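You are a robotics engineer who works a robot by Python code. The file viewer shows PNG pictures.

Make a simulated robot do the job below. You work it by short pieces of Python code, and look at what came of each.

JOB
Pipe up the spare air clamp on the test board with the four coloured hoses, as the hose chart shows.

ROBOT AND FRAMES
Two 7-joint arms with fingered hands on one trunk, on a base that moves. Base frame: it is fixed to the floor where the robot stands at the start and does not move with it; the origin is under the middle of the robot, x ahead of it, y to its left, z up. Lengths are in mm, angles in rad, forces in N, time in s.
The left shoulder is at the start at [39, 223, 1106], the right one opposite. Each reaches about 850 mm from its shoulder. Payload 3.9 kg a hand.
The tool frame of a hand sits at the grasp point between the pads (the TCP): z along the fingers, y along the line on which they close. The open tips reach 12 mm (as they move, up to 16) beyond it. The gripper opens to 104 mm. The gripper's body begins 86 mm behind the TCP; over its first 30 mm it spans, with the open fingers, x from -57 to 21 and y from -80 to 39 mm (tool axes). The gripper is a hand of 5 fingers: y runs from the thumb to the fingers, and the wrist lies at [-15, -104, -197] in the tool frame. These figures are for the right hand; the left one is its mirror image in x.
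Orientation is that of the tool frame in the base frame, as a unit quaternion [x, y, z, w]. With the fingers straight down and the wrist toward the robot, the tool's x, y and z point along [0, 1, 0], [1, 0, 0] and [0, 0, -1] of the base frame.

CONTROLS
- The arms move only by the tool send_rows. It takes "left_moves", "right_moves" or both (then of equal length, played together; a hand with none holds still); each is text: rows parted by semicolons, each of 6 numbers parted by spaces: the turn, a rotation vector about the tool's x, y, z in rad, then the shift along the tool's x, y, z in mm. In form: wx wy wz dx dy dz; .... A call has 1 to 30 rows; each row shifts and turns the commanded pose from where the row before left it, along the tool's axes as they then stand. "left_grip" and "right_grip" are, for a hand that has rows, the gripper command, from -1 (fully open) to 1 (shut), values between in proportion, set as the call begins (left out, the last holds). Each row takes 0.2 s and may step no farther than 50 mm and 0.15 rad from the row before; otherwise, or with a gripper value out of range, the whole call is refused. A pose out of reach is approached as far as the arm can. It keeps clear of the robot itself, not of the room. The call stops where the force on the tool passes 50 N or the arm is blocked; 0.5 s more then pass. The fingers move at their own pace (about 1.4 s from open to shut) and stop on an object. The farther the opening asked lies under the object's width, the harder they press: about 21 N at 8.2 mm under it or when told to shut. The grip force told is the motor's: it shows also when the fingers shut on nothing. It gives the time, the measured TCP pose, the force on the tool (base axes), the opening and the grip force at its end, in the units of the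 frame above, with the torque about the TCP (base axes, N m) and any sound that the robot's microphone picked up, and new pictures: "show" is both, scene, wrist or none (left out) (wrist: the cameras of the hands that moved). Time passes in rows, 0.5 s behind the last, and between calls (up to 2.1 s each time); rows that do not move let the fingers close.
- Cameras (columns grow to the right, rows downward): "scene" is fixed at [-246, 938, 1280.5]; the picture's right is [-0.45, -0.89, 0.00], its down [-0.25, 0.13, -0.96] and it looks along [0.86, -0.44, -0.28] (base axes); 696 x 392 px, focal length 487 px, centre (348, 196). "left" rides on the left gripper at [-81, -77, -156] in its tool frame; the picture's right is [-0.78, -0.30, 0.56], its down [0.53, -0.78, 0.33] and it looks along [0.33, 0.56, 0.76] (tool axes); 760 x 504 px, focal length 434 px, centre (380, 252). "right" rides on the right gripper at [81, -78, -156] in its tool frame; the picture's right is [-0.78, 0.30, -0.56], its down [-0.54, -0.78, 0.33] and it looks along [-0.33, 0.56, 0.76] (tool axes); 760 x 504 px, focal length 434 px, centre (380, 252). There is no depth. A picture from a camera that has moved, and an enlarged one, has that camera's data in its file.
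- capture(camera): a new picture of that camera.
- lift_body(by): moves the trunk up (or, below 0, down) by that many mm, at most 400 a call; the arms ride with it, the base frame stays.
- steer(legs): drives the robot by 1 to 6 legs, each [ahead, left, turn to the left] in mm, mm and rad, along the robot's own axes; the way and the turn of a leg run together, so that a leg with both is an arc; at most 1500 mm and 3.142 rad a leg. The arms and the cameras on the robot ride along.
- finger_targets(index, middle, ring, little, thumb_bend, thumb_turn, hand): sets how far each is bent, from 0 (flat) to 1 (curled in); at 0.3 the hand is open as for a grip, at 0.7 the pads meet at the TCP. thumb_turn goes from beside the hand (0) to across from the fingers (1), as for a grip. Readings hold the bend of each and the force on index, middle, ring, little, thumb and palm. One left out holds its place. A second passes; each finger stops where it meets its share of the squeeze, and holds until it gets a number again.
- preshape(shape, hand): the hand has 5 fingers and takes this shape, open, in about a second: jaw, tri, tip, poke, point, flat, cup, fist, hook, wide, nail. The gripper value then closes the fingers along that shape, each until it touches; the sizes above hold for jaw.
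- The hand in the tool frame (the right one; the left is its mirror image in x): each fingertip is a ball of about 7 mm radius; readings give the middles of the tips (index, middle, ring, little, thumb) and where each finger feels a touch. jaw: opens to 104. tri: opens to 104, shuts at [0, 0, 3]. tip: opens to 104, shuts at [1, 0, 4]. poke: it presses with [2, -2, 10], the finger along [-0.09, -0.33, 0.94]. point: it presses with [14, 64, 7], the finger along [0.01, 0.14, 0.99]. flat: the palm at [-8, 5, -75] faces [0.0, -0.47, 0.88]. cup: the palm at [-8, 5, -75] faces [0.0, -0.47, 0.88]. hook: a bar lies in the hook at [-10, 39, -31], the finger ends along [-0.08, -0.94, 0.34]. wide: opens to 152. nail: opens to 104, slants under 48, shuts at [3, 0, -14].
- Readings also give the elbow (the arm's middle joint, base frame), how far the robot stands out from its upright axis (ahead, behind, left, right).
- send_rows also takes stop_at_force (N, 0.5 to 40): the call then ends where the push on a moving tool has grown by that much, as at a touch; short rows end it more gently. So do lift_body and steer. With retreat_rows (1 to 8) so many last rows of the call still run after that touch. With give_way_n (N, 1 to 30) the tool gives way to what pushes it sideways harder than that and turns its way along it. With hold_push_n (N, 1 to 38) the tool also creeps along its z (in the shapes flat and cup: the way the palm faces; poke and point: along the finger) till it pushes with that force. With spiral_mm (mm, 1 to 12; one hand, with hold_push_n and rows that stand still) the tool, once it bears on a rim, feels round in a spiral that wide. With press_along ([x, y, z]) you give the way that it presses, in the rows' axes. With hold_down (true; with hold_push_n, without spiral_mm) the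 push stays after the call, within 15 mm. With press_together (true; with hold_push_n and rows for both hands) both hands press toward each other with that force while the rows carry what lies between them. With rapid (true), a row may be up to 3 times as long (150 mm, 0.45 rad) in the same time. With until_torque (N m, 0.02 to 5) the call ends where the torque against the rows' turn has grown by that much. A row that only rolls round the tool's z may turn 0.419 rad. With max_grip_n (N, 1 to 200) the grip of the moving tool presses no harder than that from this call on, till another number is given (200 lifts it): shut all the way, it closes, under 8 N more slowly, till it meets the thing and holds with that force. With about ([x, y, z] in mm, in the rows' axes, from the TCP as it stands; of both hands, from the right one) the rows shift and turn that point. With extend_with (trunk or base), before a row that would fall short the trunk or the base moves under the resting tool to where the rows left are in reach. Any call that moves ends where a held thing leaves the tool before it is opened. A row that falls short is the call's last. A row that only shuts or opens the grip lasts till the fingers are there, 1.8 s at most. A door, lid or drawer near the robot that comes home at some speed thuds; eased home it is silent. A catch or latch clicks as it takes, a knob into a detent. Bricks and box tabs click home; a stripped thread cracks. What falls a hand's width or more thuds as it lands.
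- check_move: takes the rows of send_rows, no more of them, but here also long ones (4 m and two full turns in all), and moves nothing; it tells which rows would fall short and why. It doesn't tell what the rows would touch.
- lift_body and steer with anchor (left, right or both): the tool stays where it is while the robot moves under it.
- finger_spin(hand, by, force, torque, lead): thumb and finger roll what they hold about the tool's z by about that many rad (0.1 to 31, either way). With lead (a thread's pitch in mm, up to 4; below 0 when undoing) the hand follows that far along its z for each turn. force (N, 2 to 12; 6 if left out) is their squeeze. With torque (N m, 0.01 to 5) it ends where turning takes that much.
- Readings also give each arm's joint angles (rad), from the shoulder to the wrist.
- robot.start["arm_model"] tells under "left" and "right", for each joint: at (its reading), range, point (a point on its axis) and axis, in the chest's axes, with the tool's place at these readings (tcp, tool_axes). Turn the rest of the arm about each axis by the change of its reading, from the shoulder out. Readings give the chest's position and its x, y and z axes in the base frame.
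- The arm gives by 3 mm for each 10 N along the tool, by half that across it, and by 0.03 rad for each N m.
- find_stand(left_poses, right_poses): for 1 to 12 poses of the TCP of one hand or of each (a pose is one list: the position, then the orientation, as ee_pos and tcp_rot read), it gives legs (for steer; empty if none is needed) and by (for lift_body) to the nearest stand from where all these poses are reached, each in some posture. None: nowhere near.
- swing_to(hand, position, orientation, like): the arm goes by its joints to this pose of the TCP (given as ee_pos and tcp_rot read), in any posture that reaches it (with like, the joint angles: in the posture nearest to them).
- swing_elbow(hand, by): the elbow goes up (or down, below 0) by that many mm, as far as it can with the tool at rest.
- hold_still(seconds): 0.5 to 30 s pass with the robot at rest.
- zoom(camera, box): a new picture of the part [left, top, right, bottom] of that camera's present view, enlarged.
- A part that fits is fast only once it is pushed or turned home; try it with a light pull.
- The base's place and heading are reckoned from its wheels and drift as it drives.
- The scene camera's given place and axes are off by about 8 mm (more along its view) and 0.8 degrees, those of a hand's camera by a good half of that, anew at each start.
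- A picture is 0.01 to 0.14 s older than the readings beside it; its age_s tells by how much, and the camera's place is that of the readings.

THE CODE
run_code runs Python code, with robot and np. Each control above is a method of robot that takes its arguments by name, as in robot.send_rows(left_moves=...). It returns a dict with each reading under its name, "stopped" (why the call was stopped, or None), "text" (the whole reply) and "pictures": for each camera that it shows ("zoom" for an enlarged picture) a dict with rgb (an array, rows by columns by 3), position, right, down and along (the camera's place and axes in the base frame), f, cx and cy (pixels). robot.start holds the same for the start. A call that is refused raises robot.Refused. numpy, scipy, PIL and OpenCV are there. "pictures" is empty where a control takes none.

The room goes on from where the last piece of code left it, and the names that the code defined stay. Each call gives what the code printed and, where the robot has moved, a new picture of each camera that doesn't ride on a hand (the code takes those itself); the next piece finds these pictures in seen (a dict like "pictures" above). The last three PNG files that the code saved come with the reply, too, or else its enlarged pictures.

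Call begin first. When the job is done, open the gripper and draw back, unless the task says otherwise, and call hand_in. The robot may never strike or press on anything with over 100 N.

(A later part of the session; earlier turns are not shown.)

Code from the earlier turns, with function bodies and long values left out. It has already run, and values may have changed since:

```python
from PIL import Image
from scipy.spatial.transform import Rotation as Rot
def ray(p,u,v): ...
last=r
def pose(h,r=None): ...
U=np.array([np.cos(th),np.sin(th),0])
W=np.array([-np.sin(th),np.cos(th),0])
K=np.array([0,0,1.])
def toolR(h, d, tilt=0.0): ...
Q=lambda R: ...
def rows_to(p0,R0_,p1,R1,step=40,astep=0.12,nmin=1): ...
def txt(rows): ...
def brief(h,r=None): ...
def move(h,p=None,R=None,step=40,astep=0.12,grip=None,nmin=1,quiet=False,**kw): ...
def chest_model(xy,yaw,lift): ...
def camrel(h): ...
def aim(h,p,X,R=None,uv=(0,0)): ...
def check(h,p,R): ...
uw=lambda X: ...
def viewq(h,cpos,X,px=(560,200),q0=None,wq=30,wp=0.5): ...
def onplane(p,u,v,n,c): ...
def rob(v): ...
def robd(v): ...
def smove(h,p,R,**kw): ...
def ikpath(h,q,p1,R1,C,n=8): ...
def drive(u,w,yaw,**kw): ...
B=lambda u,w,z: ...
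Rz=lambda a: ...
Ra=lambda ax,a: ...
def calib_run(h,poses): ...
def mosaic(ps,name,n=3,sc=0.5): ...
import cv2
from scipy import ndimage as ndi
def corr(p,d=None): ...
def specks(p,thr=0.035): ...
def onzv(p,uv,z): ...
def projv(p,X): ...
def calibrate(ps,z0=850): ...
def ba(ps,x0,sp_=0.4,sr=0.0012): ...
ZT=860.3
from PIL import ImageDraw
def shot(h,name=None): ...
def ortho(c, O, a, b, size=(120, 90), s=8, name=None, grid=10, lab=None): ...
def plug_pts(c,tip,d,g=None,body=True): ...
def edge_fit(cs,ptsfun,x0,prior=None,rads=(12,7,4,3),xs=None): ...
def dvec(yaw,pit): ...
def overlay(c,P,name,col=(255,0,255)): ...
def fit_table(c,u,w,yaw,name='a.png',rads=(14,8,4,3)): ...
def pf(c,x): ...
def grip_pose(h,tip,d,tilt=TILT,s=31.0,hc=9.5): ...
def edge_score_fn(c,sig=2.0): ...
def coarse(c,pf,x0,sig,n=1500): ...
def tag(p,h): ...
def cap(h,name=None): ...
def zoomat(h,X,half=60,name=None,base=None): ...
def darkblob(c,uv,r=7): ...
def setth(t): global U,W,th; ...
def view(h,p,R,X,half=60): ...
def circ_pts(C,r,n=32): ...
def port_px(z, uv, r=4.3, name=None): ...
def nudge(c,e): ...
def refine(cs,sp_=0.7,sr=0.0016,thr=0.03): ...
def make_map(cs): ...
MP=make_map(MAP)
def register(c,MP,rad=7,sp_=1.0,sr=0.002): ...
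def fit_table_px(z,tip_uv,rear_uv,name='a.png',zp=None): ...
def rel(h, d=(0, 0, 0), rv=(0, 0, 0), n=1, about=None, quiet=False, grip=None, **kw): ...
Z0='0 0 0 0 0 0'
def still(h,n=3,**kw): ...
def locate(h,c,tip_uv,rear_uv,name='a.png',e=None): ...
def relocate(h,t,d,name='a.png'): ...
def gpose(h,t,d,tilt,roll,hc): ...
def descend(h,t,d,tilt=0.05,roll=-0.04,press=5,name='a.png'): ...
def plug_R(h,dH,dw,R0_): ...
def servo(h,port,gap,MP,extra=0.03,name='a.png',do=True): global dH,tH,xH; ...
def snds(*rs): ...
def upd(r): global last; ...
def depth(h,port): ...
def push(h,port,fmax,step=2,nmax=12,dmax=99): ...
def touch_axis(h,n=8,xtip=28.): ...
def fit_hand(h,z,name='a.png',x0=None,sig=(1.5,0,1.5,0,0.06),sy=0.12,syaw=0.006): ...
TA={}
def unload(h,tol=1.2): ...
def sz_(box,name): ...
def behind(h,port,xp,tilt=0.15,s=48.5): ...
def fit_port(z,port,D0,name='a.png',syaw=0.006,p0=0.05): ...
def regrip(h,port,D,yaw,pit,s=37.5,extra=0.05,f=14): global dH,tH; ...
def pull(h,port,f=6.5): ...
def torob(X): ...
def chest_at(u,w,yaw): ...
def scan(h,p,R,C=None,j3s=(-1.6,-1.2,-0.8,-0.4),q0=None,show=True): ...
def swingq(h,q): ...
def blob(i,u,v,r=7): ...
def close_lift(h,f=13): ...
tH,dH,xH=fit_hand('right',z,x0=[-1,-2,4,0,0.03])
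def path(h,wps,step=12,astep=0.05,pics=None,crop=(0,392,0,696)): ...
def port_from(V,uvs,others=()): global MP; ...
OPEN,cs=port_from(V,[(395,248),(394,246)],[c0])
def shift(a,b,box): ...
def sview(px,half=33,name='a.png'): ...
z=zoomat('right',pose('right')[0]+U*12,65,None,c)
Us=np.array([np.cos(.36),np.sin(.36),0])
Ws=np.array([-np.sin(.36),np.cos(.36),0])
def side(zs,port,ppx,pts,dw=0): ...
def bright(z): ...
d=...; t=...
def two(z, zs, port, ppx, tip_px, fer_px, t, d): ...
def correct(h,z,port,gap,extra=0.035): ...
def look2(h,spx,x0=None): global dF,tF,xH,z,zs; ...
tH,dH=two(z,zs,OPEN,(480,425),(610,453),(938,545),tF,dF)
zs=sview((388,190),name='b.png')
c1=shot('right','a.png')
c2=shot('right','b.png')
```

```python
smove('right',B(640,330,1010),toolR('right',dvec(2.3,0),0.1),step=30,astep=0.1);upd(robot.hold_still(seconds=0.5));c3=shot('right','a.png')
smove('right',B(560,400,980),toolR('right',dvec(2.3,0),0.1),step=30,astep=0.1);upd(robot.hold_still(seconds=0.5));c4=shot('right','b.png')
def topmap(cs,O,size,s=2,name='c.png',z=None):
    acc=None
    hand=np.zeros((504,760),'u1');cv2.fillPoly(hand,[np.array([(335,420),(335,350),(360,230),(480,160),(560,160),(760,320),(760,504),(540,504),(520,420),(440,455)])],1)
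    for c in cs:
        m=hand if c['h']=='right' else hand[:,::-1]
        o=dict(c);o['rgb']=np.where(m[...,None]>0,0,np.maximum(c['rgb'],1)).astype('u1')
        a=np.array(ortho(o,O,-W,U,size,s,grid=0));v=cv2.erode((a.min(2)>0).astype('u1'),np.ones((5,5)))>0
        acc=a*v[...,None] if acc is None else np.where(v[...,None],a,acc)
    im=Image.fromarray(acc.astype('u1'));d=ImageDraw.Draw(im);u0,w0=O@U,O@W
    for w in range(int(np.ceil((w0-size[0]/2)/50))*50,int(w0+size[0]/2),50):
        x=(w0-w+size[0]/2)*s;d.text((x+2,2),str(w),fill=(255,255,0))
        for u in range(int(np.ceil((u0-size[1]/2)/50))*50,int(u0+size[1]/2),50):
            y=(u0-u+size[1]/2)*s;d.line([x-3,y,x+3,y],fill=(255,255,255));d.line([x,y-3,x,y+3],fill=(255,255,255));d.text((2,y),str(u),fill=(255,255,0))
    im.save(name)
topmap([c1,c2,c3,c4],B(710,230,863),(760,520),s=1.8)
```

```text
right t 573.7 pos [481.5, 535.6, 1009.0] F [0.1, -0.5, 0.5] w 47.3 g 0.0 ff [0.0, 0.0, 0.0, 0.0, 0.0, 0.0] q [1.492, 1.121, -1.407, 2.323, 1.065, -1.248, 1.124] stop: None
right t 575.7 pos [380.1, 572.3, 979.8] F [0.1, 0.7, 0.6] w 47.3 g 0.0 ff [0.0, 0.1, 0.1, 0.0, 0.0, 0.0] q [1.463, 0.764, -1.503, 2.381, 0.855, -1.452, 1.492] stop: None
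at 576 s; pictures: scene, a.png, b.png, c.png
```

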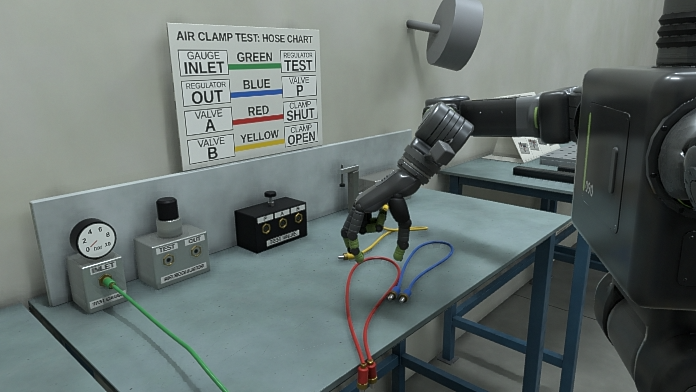

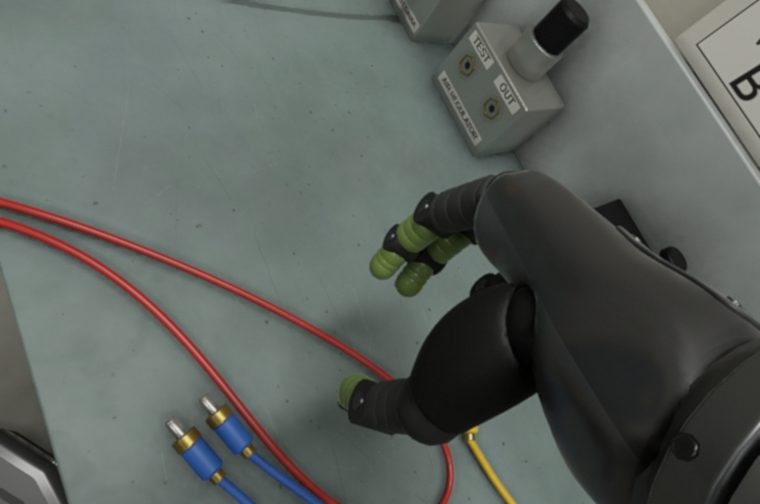

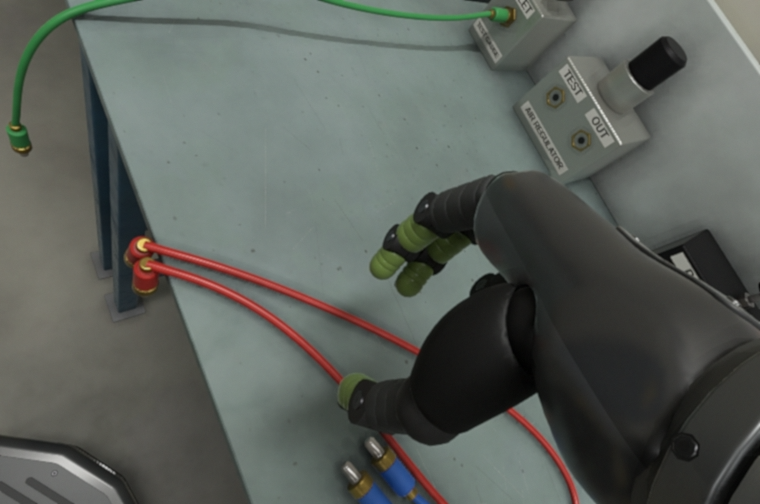

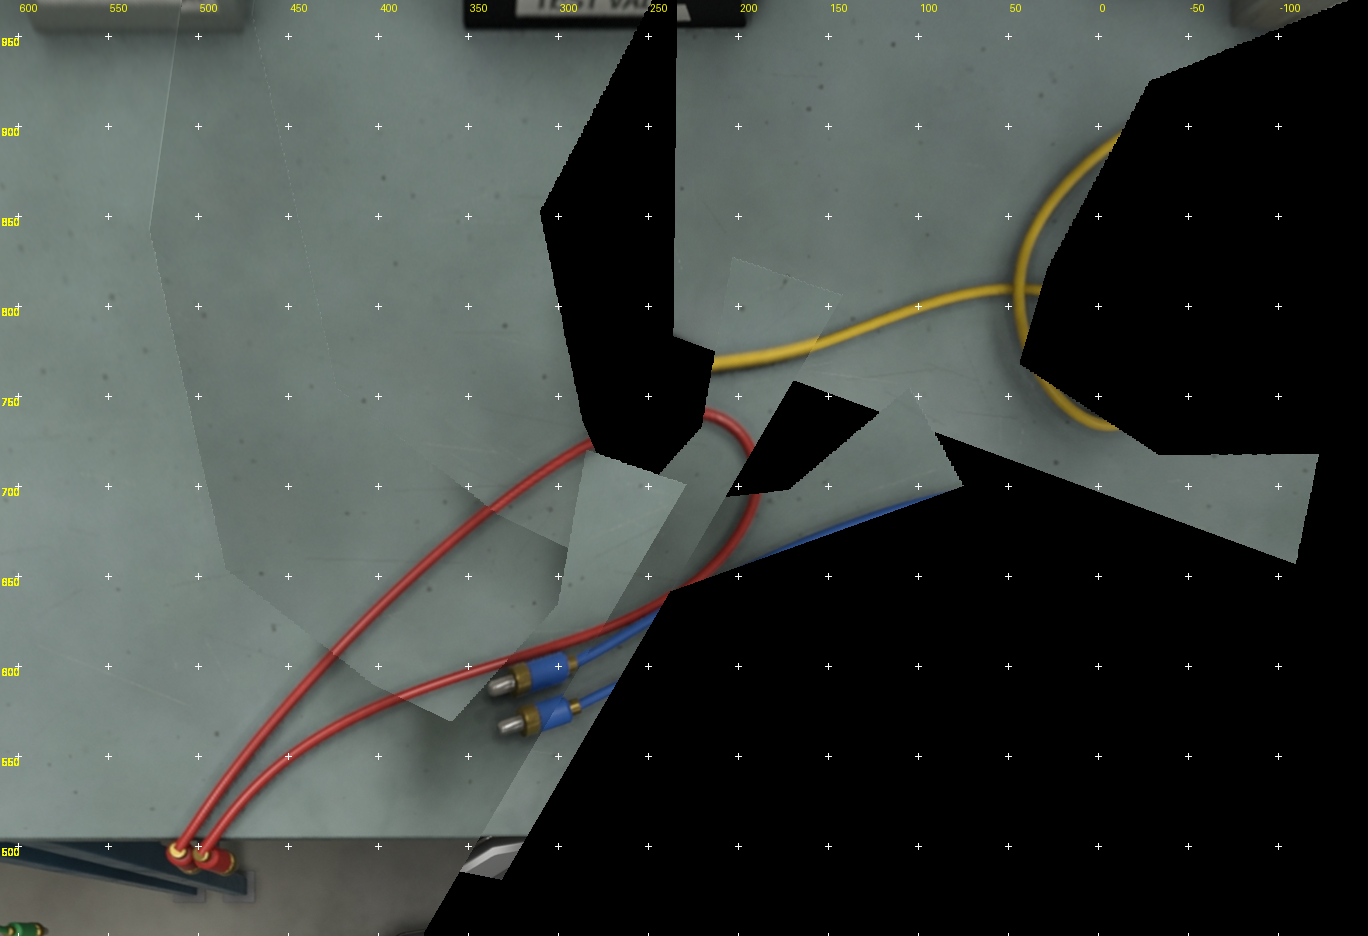

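```python
def hose_pts(c,col,z=863.1):
    im=c['rgb'].astype(float);R_,G_,B_=im[...,0],im[...,1],im[...,2]
    m={'red':(R_>1.6*G_)&(R_>1.6*B_)&(R_>60),'blue':(B_>1.5*R_)&(B_>1.2*G_)&(B_>70),'yellow':(R_>1.8*B_)&(G_>1.5*B_)&(R_>G_)&(R_>70)&(R_<1.5*G_),'green':(G_>1.5*R_)&(G_>1.3*B_)&(G_>50)}[col]
    m=ndi.binary_closing(m,iterations=2);v,u=np.nonzero(m);return onzv(c,np.c_[u+.5,v+.5],z)
def hose_at(c,col,X,r=12):
    P_=hose_pts(c,col)
    for i in range(3):
        Qs=P_[np.linalg.norm(P_-X,axis=1)<r];X=Qs.mean(0)
    d=np.linalg.svd(Qs-X,full_matrices=False)[2][0];return X,d
Xh,dh=hose_at(c4,'red',B(608,428,863));dh=dh*np.sign(dh@W);print(uw(Xh),uw(dh))
upd(robot.preshape(shape='nail',hand='right'));still('right',8,grip=0.66,max_grip_n=5);print(last['right_fingertips'])
ft=np.array(last['right_fingertips']);mid=(ft[0]+ft[4])/2;R=toolR('right',dh,0)
smove('right',Xh+K*25-R@mid,R,step=15,astep=0.08);upd(robot.hold_still(seconds=0.6))
c=shot('right','a.png');Xh2,dh2=hose_at(c,'red',Xh+dh*25);print(uw(Xh2),uw(dh2),(Xh2-Xh)@R[:,1])
```

```text
[605.476 425.358 863.1  ] [-0.734  0.679 -0.   ]
right t 580.5 pos [559.4 399.1 979.9] Fm [-0.1  0.1 -0.1] w 18.6 ff [0.0, 0.1, 0.0, 0.1, 0.0] None 
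[[3.8, 15.7, -14.1], [-9.3, -4.4, -47.5], [-24.9, -6.5, -55.1], [-37.4, -9.1, -62.1], [1.4, -17.1, -14.7]]
right t 583.3 pos [416.4, 613.5, 874.1] F [0.5, 0.1, 0.3] w 18.6 g 0.0 ff [0.1, 0.1, 0.0, 0.2, 0.1, 0.0] q [1.295, 0.709, -1.658, 2.107, 0.6, -1.229, 1.307] stop: None
[585.867 442.62  863.1  ] [ 0.751 -0.66   0.   ] -0.6503221388414424
at 584 s; pictures: scene, a.png
```

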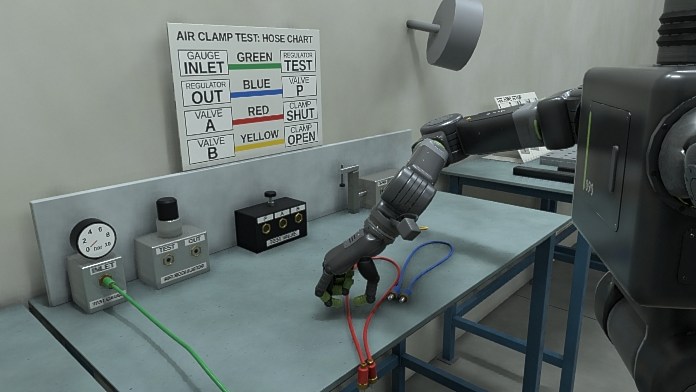

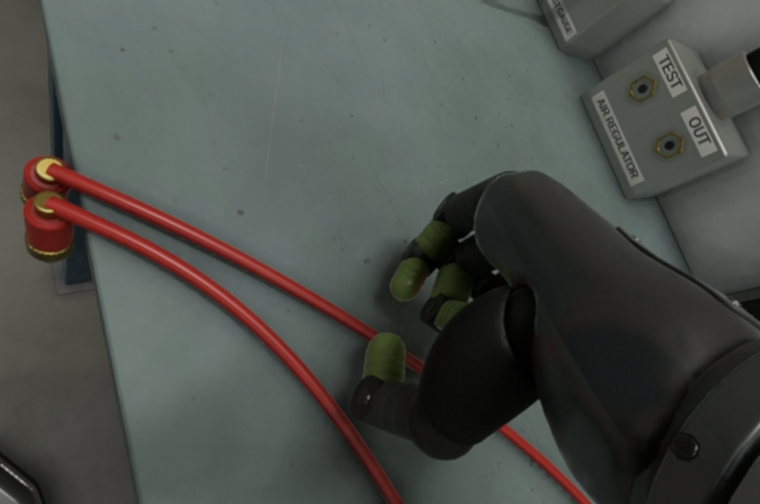

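```python
rel('right',-K*14,n=4,stop_at_force=4)
rel('right',-K*10,n=14,stop_at_force=3);print(last.get('right_touch'))
r=upd(robot.send_rows(right_moves=';'.join([Z0]*4),hold_push_n=3));print(r.get('right_touch'),r['right_finger forces'],uw(pose('right')[0]))
r=upd(robot.send_rows(right_moves=';'.join([Z0]*8),right_grip=1,max_grip_n=5,hold_push_n=3));brief('right');print(r.get('right_touch'),r['right_fingertips'])
c=shot('right');z=zoomat('right',Xh,70,'a.png',c)
rel('right',K*16,n=4);print(last.get('right_touch'))
c=shot('right','b.png')
```

```text
right t 585.1 pos [608.8 424.4 861.6] F [ 0.4 -0.  -0.6] w 18.6 ff [0.1, 0.1, 0.1, 0.0, 0.1] 
  NEW stopped in row 14 (right hand) the force on the tool changed by as much as was asked; the commanded pose now lies on the row's line, as far along as the tool got
right t 588.6 pos [608.  423.6 853.5] F [ 1.  -0.4  2.6] w 18.1 ff [0.0, 0.0, 0.1, 0.0, 0.0] stopped in row 14 (right hand): the force on the tool changed by as much as was asked; the commanded pose now lies on the row's line, as far along as the tool got
None
None [0.2, 0.0, 0.0, 0.1, 0.0, 0.1] [608.076 422.8   854.   ]
right t 592.6 pos [416.9, 614.3, 854.2] F [0.6, 0.5, 2.0] w 0.1 g 5.0 ff [2.1, 0.1, 0.1, 0.0, 0.1, 0.0] q [1.271, 0.7, -1.693, 2.077, 0.552, -1.192, 1.328] stop: None
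[[6.5, 9.2, -6.2], None, None, None, None] [[3.9, 5.3, -12.8], [-9.1, -2.7, -57.1], [-25.4, -5.2, -64.2], [-36.8, -6.4, -69.1], [3.0, -10.8, -14.0]]
right t 593.8 pos [607.2 424.2 869.2] F [ 0.3  0.2 -0.1] w 0.1 ff [0.0, 0.0, 0.0, 0.0, 0.1] 
None
at 594 s; pictures: scene, a.png, b.png
```

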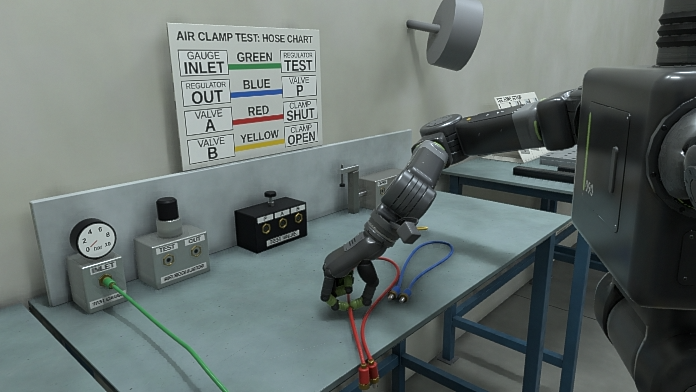

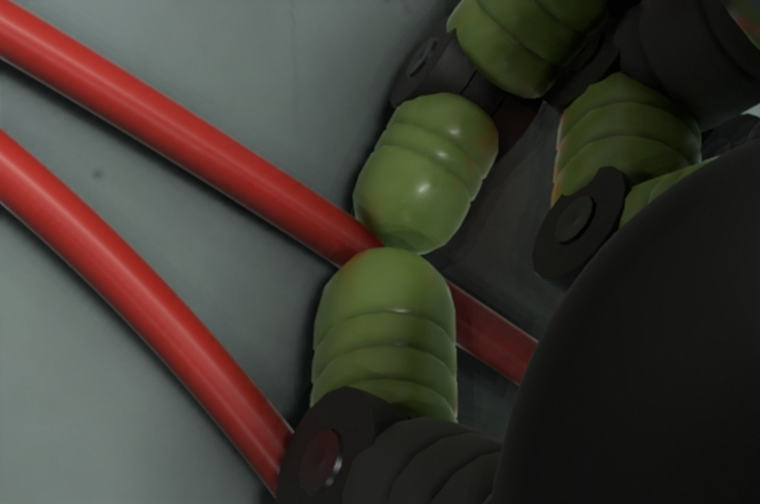

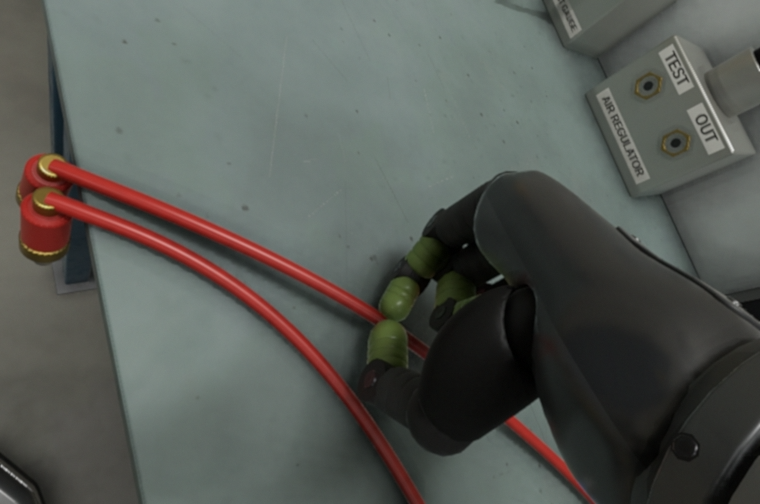

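```python
rel('right',K*20,n=4)
a_=sz_([300,270,420,392],'a.png');c=shot('right','b.png')
```

```text
right t 595.5 pos [608.2 424.8 889.3] F [-0.3  0.6 -0.9] w 0.1 ff [0.0, 0.1, 0.0, 0.1, 0.0]
at 596 s; pictures: scene, a.png, b.png
```

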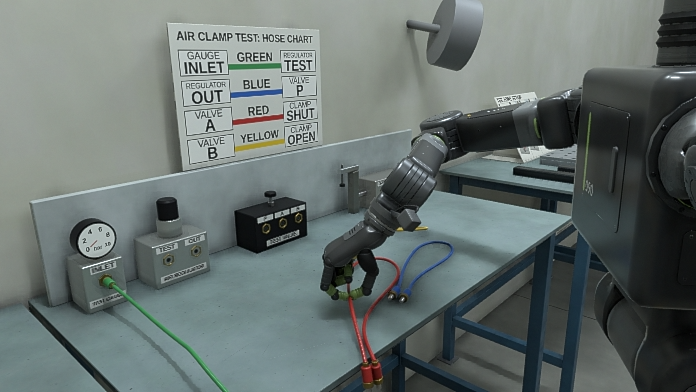

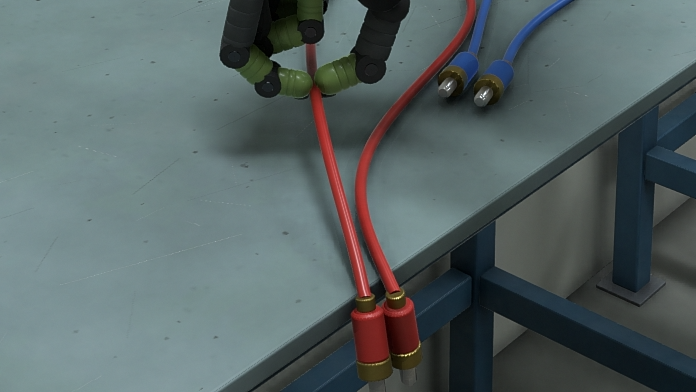

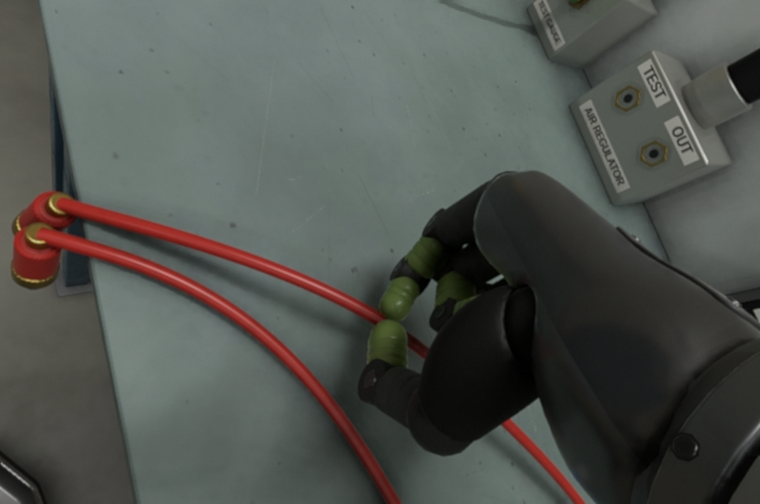

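```python
path('right',[(618,425,925,2.35,0.25),(655,440,935,2.15,0.3),(700,455,925,1.95,0.25),(740,455,900,1.75,0.15)],step=5,astep=0.03,crop=(150,392,100,560))
```

```text
right t 606.0 pos [528.2, 687.9, 898.9] F [-0.7, -0.8, -1.0] w 0.1 g 5.2 ff [0.1, 0.0, 0.1, 0.0, 0.0, 0.0] q [1.325, 0.607, -1.527, 1.719, 0.686, -1.344, 1.641] stop: None
at 606 s; pictures: scene, a.png
```

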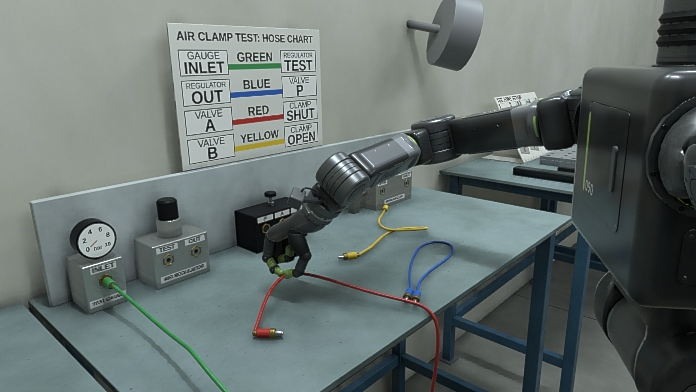

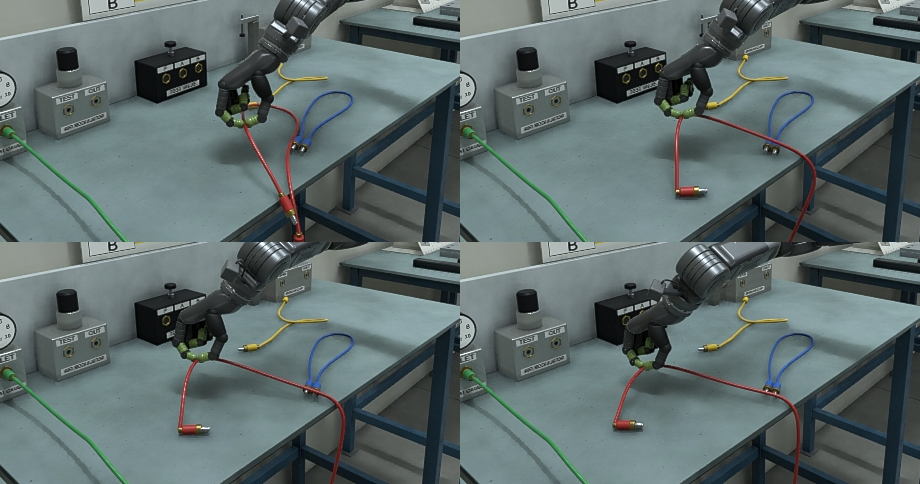

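```python
still('right',2,grip=1,max_grip_n=7)
path('right',[(780,495,935,1.6,0.2),(830,520,970,1.5,0.2),(865,535,1000,1.5,0.2)],step=5,astep=0.03,crop=(100,392,60,560))
c=shot('right','b.png')
```

```text
right t 609.0 pos [739.5 454.1 899. ] Fm [-0.8  0.   0. ] w 0.1 ff [0.1, 0.1, 0.1, 0.0, 0.0] None 
right t 619.0 pos [616.8, 809.7, 999.1] F [-1.5, -0.6, -0.9] w 0.1 g 6.6 ff [0.1, 0.1, 0.0, 0.0, 0.1, 0.0] q [1.518, 0.251, -1.41, 0.955, 0.826, -1.323, 1.447] stop: None
at 620 s; pictures: scene, a.png, b.png
```

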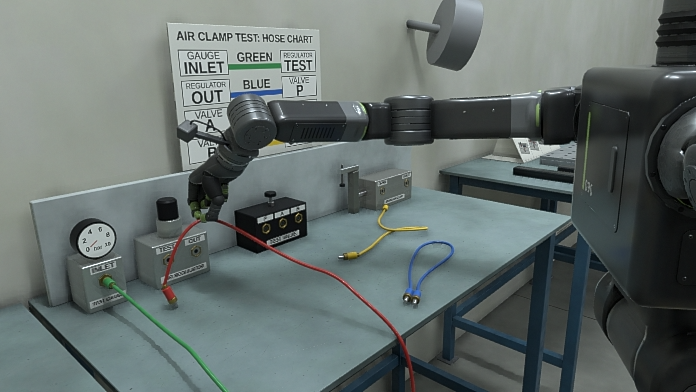

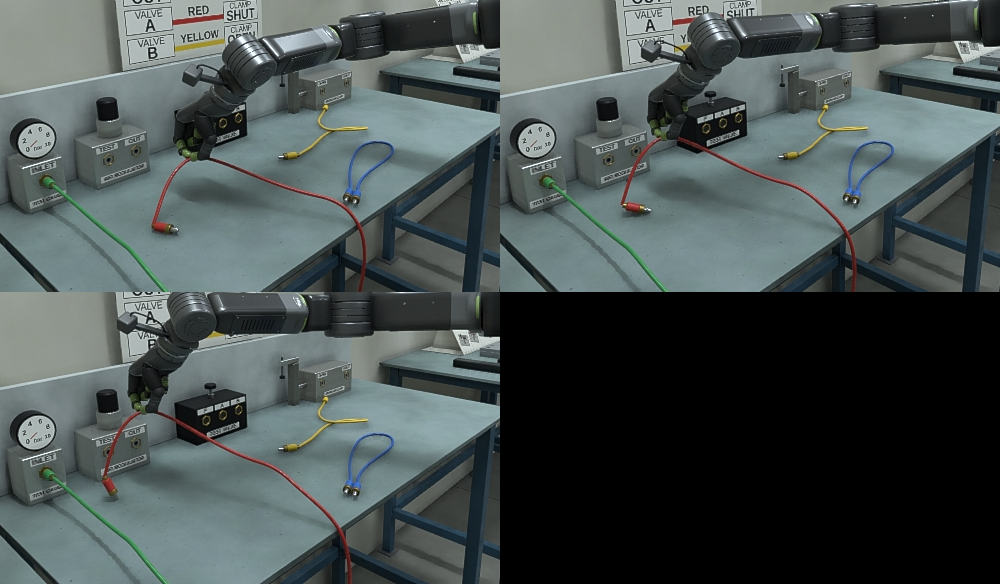

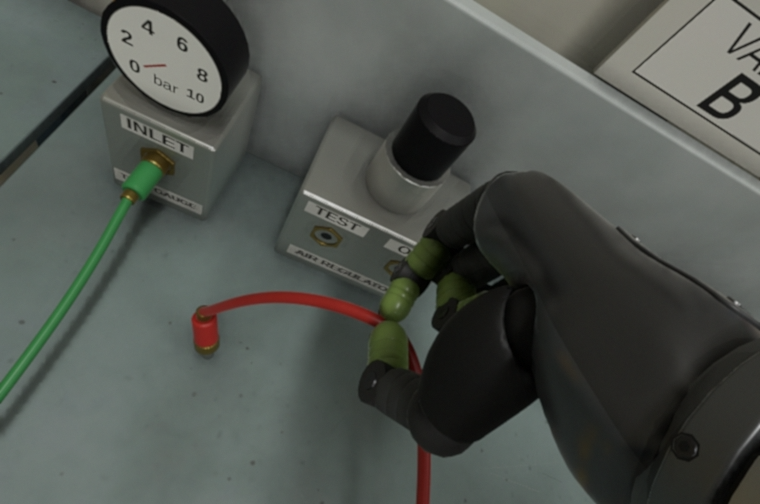

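```python
path('right',[(880,560,1025,1.5,0.2),(880,560,1000,1.5,0.2),(865,525,975,1.45,0.2),(855,500,930,1.4,0.1)],step=4,astep=0.03,crop=(100,392,60,560))
c=shot('right','b.png')
```

```text
right t 633.8 pos [620.6, 771.8, 930.2] F [0.4, 0.8, 0.1] w 0.1 g 7.6 ff [0.1, 0.1, 0.0, 0.0, 0.0, 0.0] q [1.417, 0.272, -1.461, 0.998, 0.754, -1.388, 1.557] stop: None
at 635 s; pictures: scene, a.png, b.png
```

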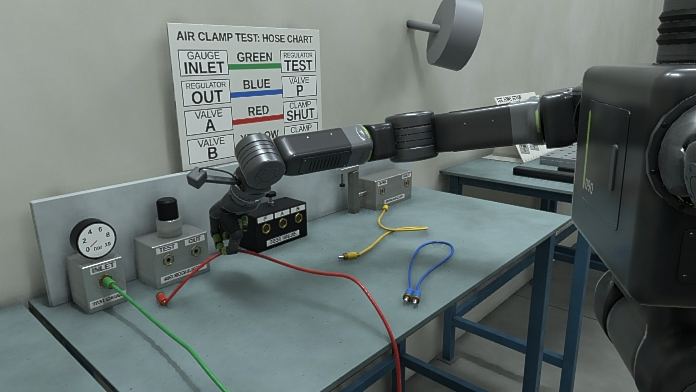

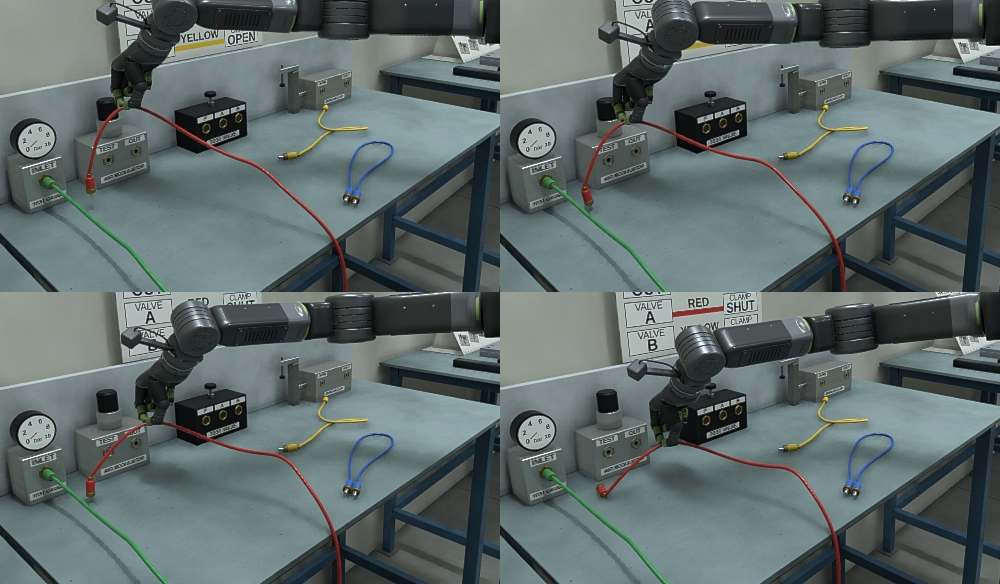

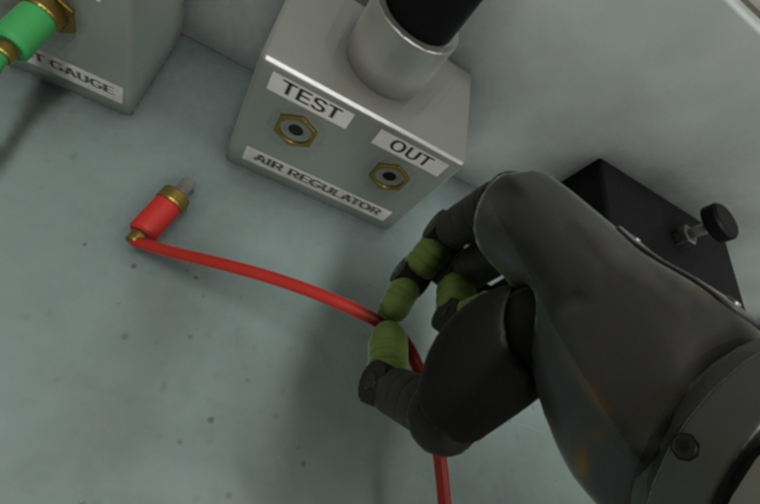

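```python
path('right',[(835,460,885,1.3,0.0),(830,455,862,1.3,0.0)],step=4,astep=0.03,crop=(100,392,60,560))
rel('right',-K*10,n=14,stop_at_force=2.5)
c=shot('right');still('right',6,grip=0.83);upd(robot.hold_still(seconds=1.5));c2=shot('right');mosaic([c,c2],'b.png',n=2,sc=1)
```

```text
right t 640.9 pos [612.2, 721.3, 862.5] F [0.2, 0.7, 0.1] w 0.1 g 7.0 ff [0.0, 0.0, 0.0, 0.1, 0.1, 0.1] q [1.325, 0.321, -1.534, 1.101, 0.71, -1.471, 1.7] stop: None
  NEW stopped in row 14 (right hand) the force on the tool changed by as much as was asked; the commanded pose now lies on the row's line, as far along as the tool got
right t 644.7 pos [829.6 455.3 853.9] F [-0.5 -0.4  1.9] w 0.1 ff [0.1, 0.0, 0.0, 0.1, 0.1] stopped in row 14 (right hand): the force on the tool changed by as much as was asked; the commanded pose now lies on the row's line, as far along as the tool got
right t 646.5 pos [830.  454.6 853.8] Fm [-0.4  0.   0.5] w 10.9 ff [0.0, 0.0, 0.0, 0.0, 0.1] None
at 648 s; pictures: scene, a.png, b.png
```

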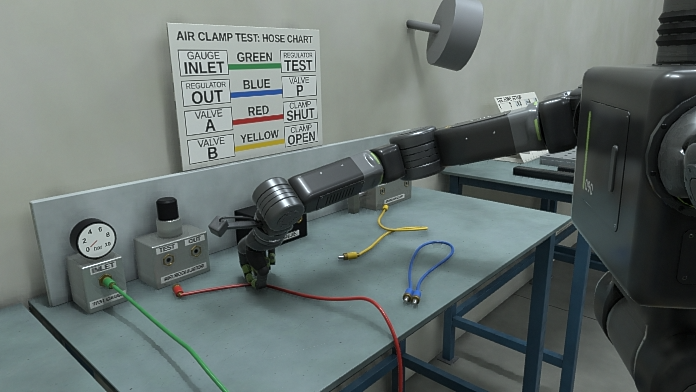

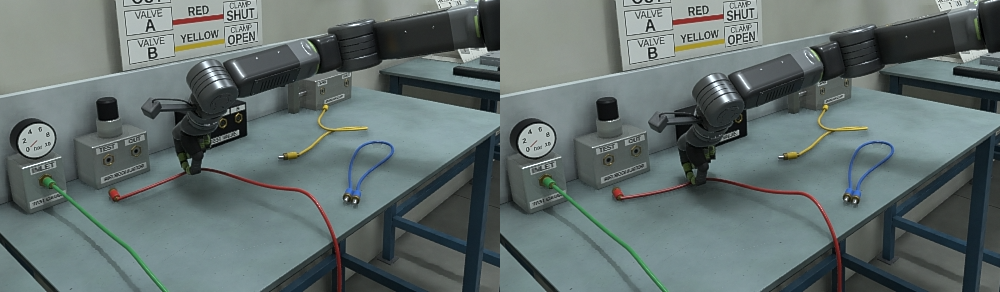

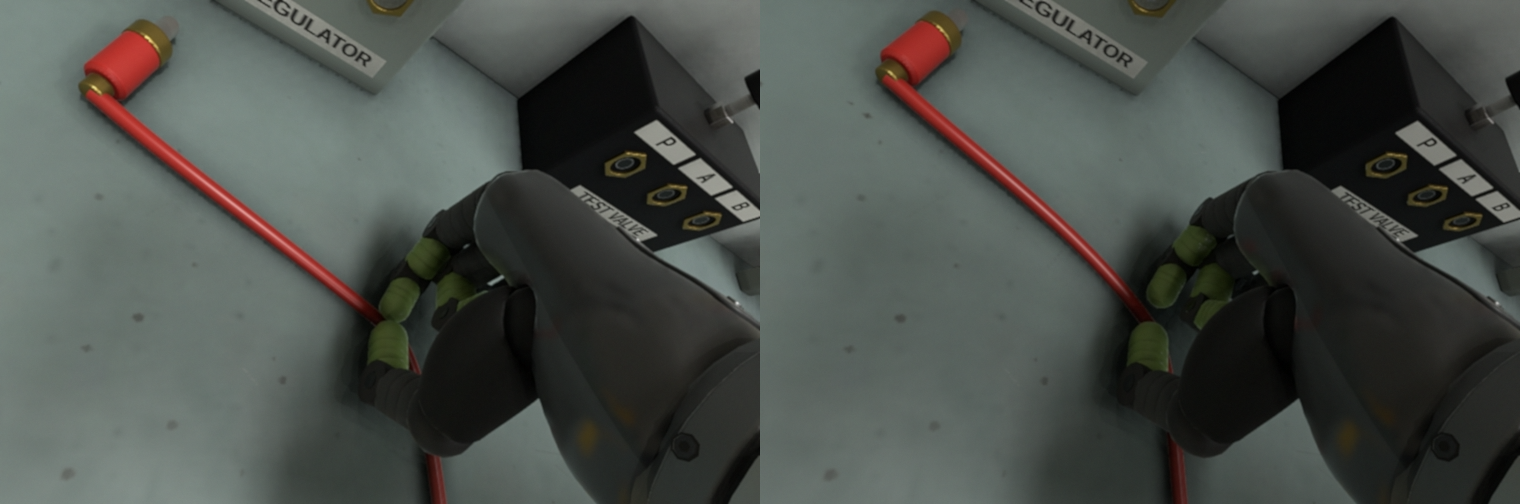

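```python
r=upd(robot.send_rows(right_moves=';'.join([Z0]*3),hold_push_n=3))
r=upd(robot.send_rows(right_moves=';'.join([Z0]*6),right_grip=1,max_grip_n=5,hold_push_n=3));brief('right')
rel('right',K*9,n=3)
move('right',B(765,440,862),step=4)
rel('right',-K*10,n=14,stop_at_force=2.5)
c=shot('right');still('right',6,grip=0.83);upd(robot.hold_still(seconds=1.5));c2=shot('right');upd(robot.hold_still(seconds=1.5));c3=shot('right');mosaic([c,c2,c3],'b.png',n=3,sc=0.7)
```

```text
right t 651.2 pos [613.8, 721.6, 852.5] F [0.6, 1.0, 3.6] w 1.0 g 5.1 ff [3.0, 0.0, 0.0, 0.1, 0.1, 0.1] q [1.309, 0.316, -1.534, 1.086, 0.698, -1.456, 1.7] stop: None
right t 652.1 pos [830.5 454.6 859.6] F [-0.6 -0.3 -1.2] w 1.0 ff [0.0, 0.1, 0.0, 0.0, 0.0] 
right t 656.3 pos [557.8, 685.3, 862.1] F [-1.1, -0.1, 0.4] w 0.9 g 5.1 ff [0.1, 0.1, 0.0, 0.0, 0.0, 0.0] q [1.292, 0.405, -1.539, 1.417, 0.686, -1.635, 1.866] stop: None
right t 659.4 pos [765.5 439.9 852.9] F [-0.4 -0.6  1.5] w 0.9 ff [2.1, 0.0, 0.1, 0.0, 0.0] 
right t 661.6 pos [765.9 439.7 852.2] Fm [-0.4 -0.1  1.6] w 9.0 ff [0.8, 0.0, 0.0, 0.0, 0.0] [[5.4, 14.2, -7.2], None, None, None, None]
at 665 s; pictures: scene, b.png
```

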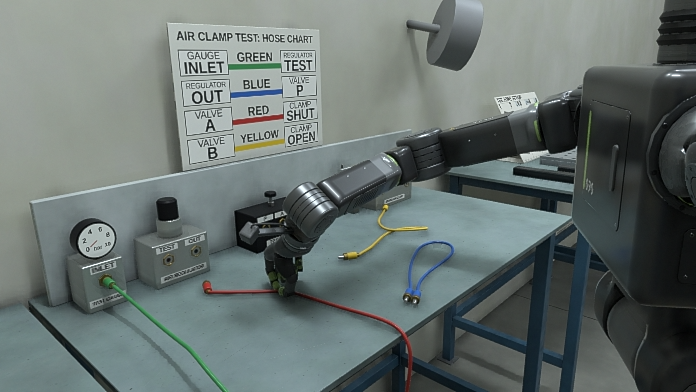

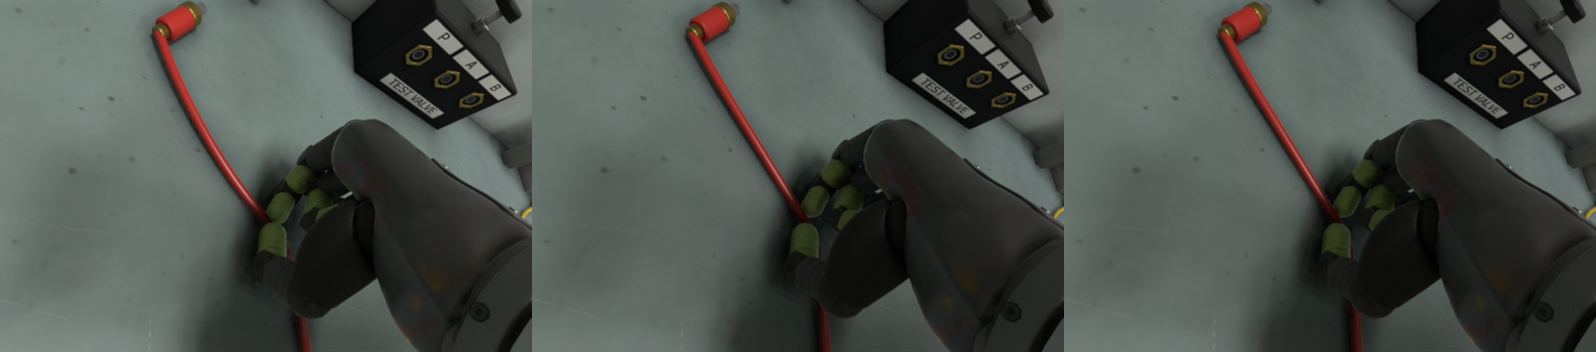

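```python
still('right',4,grip=0.55);rel('right',K*30,n=6)
move('right',B(790,470,960),toolR('right',dvec(1.2,0),0.2),step=15)
upd(robot.preshape(shape='tri',hand='right'));still('right',5,grip=0.5,max_grip_n=200)
c=shot('right','b.png')
for w0,yaw in ((520,0.55),(600,0.55),(600,0.3),(520,0.3)):
    C=chest_at(200,w0,yaw);print(w0,yaw)
    for p_,R_ in ((B(865,530,872),toolR('right',dvec(0.0,0),0.06)),(B(932,274,919),toolR('right',U,0.12))):
        scan('right',p_,R_,C,j3s=(-1.5,),q0=[1.4,0.6,-1.5,1.2,0.9,-1.7,2.2])
```

```text
right t 666.8 pos [764.9 440.5 852.8] Fm [-0.   0.1  1.4] w 23.7 ff [0.6, 0.1, 0.0, 0.0, 0.6] [[7.3, 13.6, -6.4], None, None, None, [3.1, -18.7, -6.6]] 
right t 668.6 pos [765.1 440.2 883.3] F [0.  0.4 0.7] w 23.4 ff [0.0, 0.0, 0.1, 0.1, 0.0] 
right t 670.4 pos [568.9, 721.5, 958.4] F [0.2, 0.6, 0.9] w 23.4 g 0.1 ff [0.0, 0.0, 0.0, 0.0, 0.1, 0.0] q [1.396, 0.414, -1.379, 1.456, 0.698, -1.705, 1.93] stop: None
right t 673.8 pos [788.8 470.7 958.4] Fm [-0.1  0.1  0.1] w 25.4 ff [0.1, 0.1, 0.1, 0.0, 0.0] None 
520 0.55
0 [ 1.37  0.38 -1.5   0.75  1.   -1.89  2.48] margin 0.11 elbow [ 643.  409. 1119.]
0 [ 1.42  0.96 -1.5   1.01  0.93 -1.74  2.2 ] margin 0.27 elbow [ 636.  224. 1151.]
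600 0.55
0 [ 1.35  0.64 -1.5   1.05  1.02 -1.9   2.51] margin 0.11 elbow [ 651.  402. 1121.]
0 [ 1.4   1.1  -1.5   1.02  0.93 -1.64  2.1 ] margin 0.36 elbow [ 617.  262. 1156.]
600 0.3
0 [ 1.39  0.13 -1.5   0.5   0.89 -1.78  2.25] margin 0.23 elbow [ 593.  464. 1120.]
0 [ 1.45  0.58 -1.5   0.54  0.86 -1.55  1.92] margin 0.46 elbow [ 598.  319. 1147.]
520 0.3
0 [ 1.46  0.42 -1.5   0.48  0.86 -1.61  2.  ] margin 0.4 elbow [ 605.  290. 1146.]
at 674 s; pictures: scene, b.png
```

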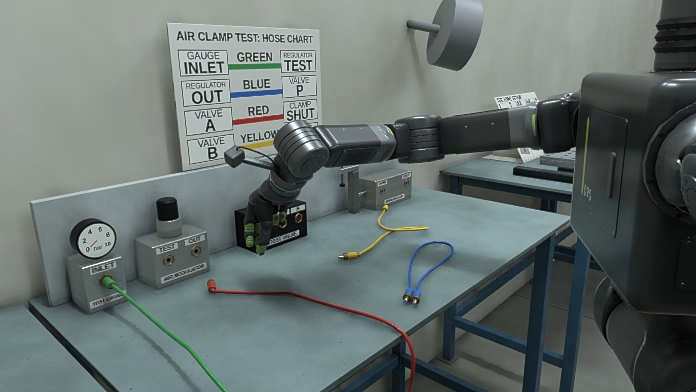

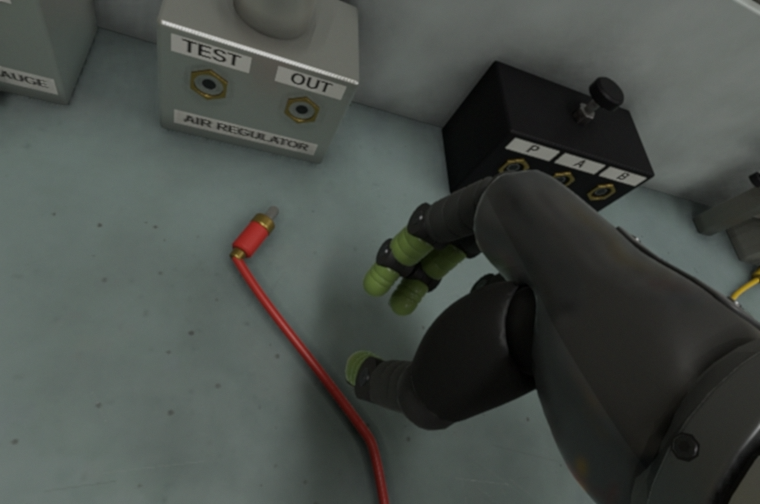

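```python
t,d=locate('right',c,(275,209),(241,249),name='a.png')
for w0,yaw in ((600,0.45),(680,0.45),(650,0.35)):
    C=chest_at(200,w0,yaw);print(w0,yaw)
    for p_,R_ in (gpose('right',t,d,0.1,0,8.5),(B(932,274,919),toolR('right',U,0.12))):
        scan('right',p_,R_,C,j3s=(-1.5,-1.9),q0=[1.4,0.6,-1.5,1.2,0.9,-1.7,2.2])
```

```text
plug [899.981 509.64   -0.491   0.011   0.027] score 0.74 med 0.21
600 0.45
0 [ 1.42  0.91 -1.5   0.87  0.9  -1.63  2.04] margin 0.38 elbow [ 611.  277. 1151.]
1 [ 1.61  0.89 -1.9   0.87  1.15 -1.52  2.11] margin 0.49 elbow [ 615.  281. 1182.]
680 0.45
0 [ 1.38  0.5  -1.5   0.63  1.09 -1.92  2.64] margin 0.09 elbow [ 633.  486. 1123.]
1 [ 1.5   0.48 -1.9   0.63  1.44 -1.81  2.68] margin 0.2 elbow [ 637.  491. 1150.]
0 [ 1.41  1.   -1.5   0.79  0.91 -1.51  1.91] margin 0.5 elbow [ 597.  329. 1153.]
1 [ 1.59  0.99 -1.9   0.79  1.15 -1.42  1.96] margin 0.59 elbow [ 601.  333. 1180.]
650 0.35
0 [ 1.44  0.76 -1.5   0.64  0.88 -1.52  1.89] margin 0.49 elbow [ 596.  331. 1149.]
1 [ 1.57  0.75 -1.9   0.64  1.18 -1.43  1.95] margin 0.58 elbow [ 600.  335. 1174.]
at 674 s; pictures: a.png
```

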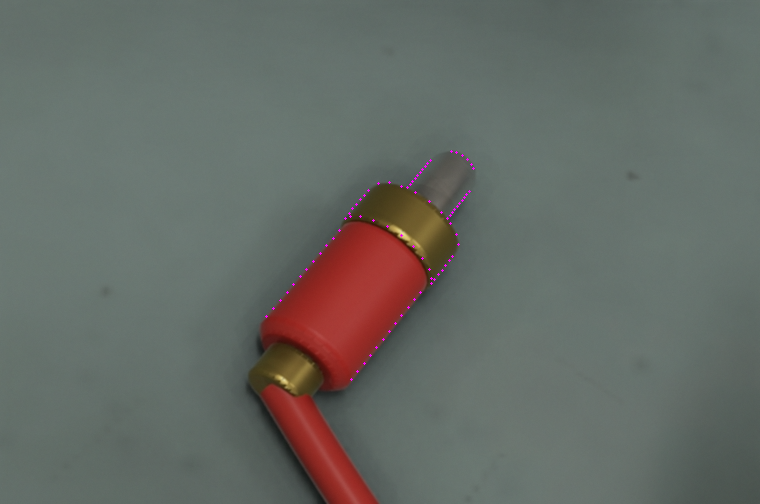

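```python
move('right',B(760,330,1000),toolR('right',dvec(0.9,0),0.25),step=25)
drive(200,600,0.52)
smove('right',B(815,540,940),toolR('right',dvec(0.5,0),0.25),step=20);upd(robot.hold_still(seconds=0.6));c=shot('right','b.png')
```

```text
right t 676.2 pos [593.1, 579.8, 1001.9] F [-0.5, 0.5, -0.1] w 25.4 g 0.1 ff [0.0, 0.0, 0.0, 0.0, 0.1, 0.0] q [1.52, 0.768, -1.464, 1.927, 0.89, -1.929, 2.323] stop: None
base [199. 598.   0.] 0.518 None [532.0, 367.0, 502.0, 501.0]
right t 680.7 pos [569.0, 794.3, 940.6] F [-0.6, 0.0, 0.3] w 25.4 g 0.0 ff [0.0, 0.0, 0.0, 0.1, 0.0, 0.1] q [1.449, 0.901, -1.552, 1.754, 0.866, -1.845, 2.466] stop: None
at 681 s; pictures: scene, b.png
```

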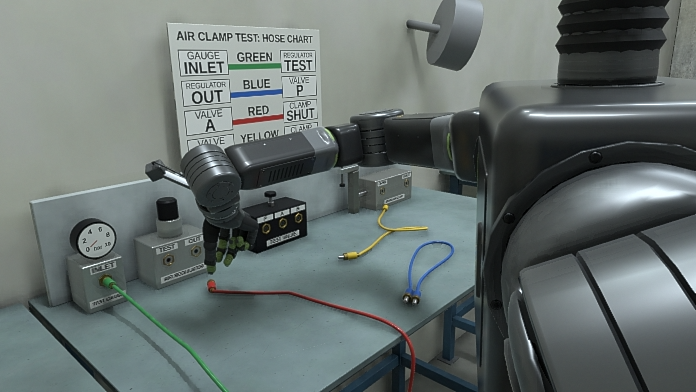

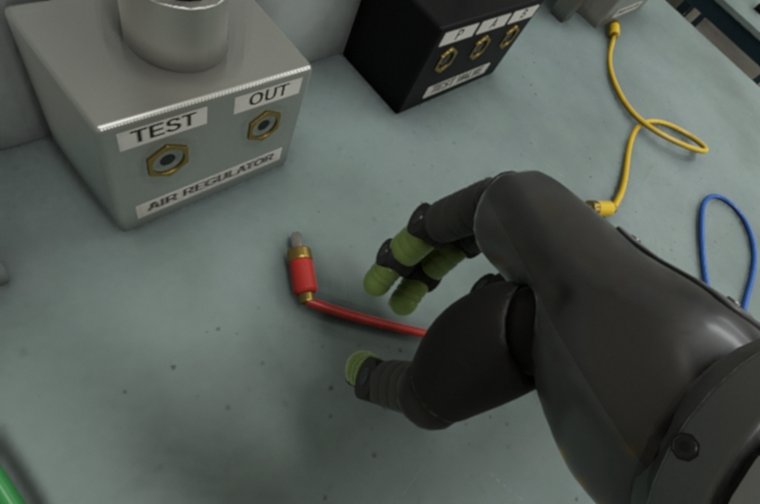

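```python
t,d=locate('right',c,(296,235),(305,291),name=None)
still('right',3,grip=0.22)
Cc=t-d*28;R=toolR('right',dvec(0.08,0),0.1);p=Cc*[1,1,0]+K*(ZT+10.5)-R@np.array([0,0,3.7])
smove('right',p+K*22,R,step=12);move('right',p,R,step=3,stop_at_force=3)
still('right',10,grip=1,max_grip_n=3)
c=shot('right');z=zoomat('right',pose('right')[0]+U*10,65,'a.png',c)
move('right',B(855,520,pose('right')[0][2]),toolR('right',dvec(0.6,0),0.1),step=3,astep=0.04)
still('right',5,grip=0.45)
rel('right',K*35,n=5);upd(robot.hold_still(seconds=0.6));c=shot('right','b.png')
```

```text
plug [897.955 508.125  -0.488   0.035   0.023] score 0.82 med 0.26
right t 682.4 pos [814.7 539.1 940.6] Fm [-0.2  0.3  0.2] w 38.9 ff [0.0, 0.0, 0.0, 0.0, 0.0] None 
right t 684.3 pos [628.9, 798.7, 893.8] F [0.3, -0.6, 0.0] w 38.9 g 0.0 ff [0.0, 0.1, 0.1, 0.0, 0.0, 0.1] q [1.41, 0.654, -1.536, 1.098, 0.998, -1.88, 2.449] stop: None
right t 686.1 pos [629.5, 797.9, 876.0] F [-1.0, -0.2, -0.3] w 38.9 g 0.0 ff [0.1, 0.0, 0.0, 0.0, 0.1, 0.0] q [1.375, 0.644, -1.538, 1.082, 0.977, -1.843, 2.466] stop: None
right t 688.8 pos [872.7 520.6 876.5] Fm [-0.1  0.   0.5] w 10.3 ff [1.1, 2.0, 0.0, 0.0, 3.2] [[10.2, 6.2, 6.4], [-8.6, 3.2, 5.9], None, None, [-0.6, -8.6, 5.4]] 
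right t 692.0 pos [615.2, 790.3, 877.4] F [0.0, -0.3, 3.4] w 10.3 g 3.6 ff [1.3, 2.3, 0.1, 0.0, 3.5, 0.0] q [1.391, 0.852, -1.614, 1.487, 0.853, -1.653, 2.215] stop: None
right t 694.2 pos [855.9 519.1 875.8] Fm [ 0.1 -0.1  0.6] w 28.6 ff [0.1, 0.1, 0.1, 0.0, 0.1] None 
right t 695.6 pos [855.3 520.3 911. ] F [-0.1 -0.9  0.3] w 28.6 ff [0.0, 0.0, 0.0, 0.0, 0.1]
at 696 s; pictures: scene, a.png, b.png
```

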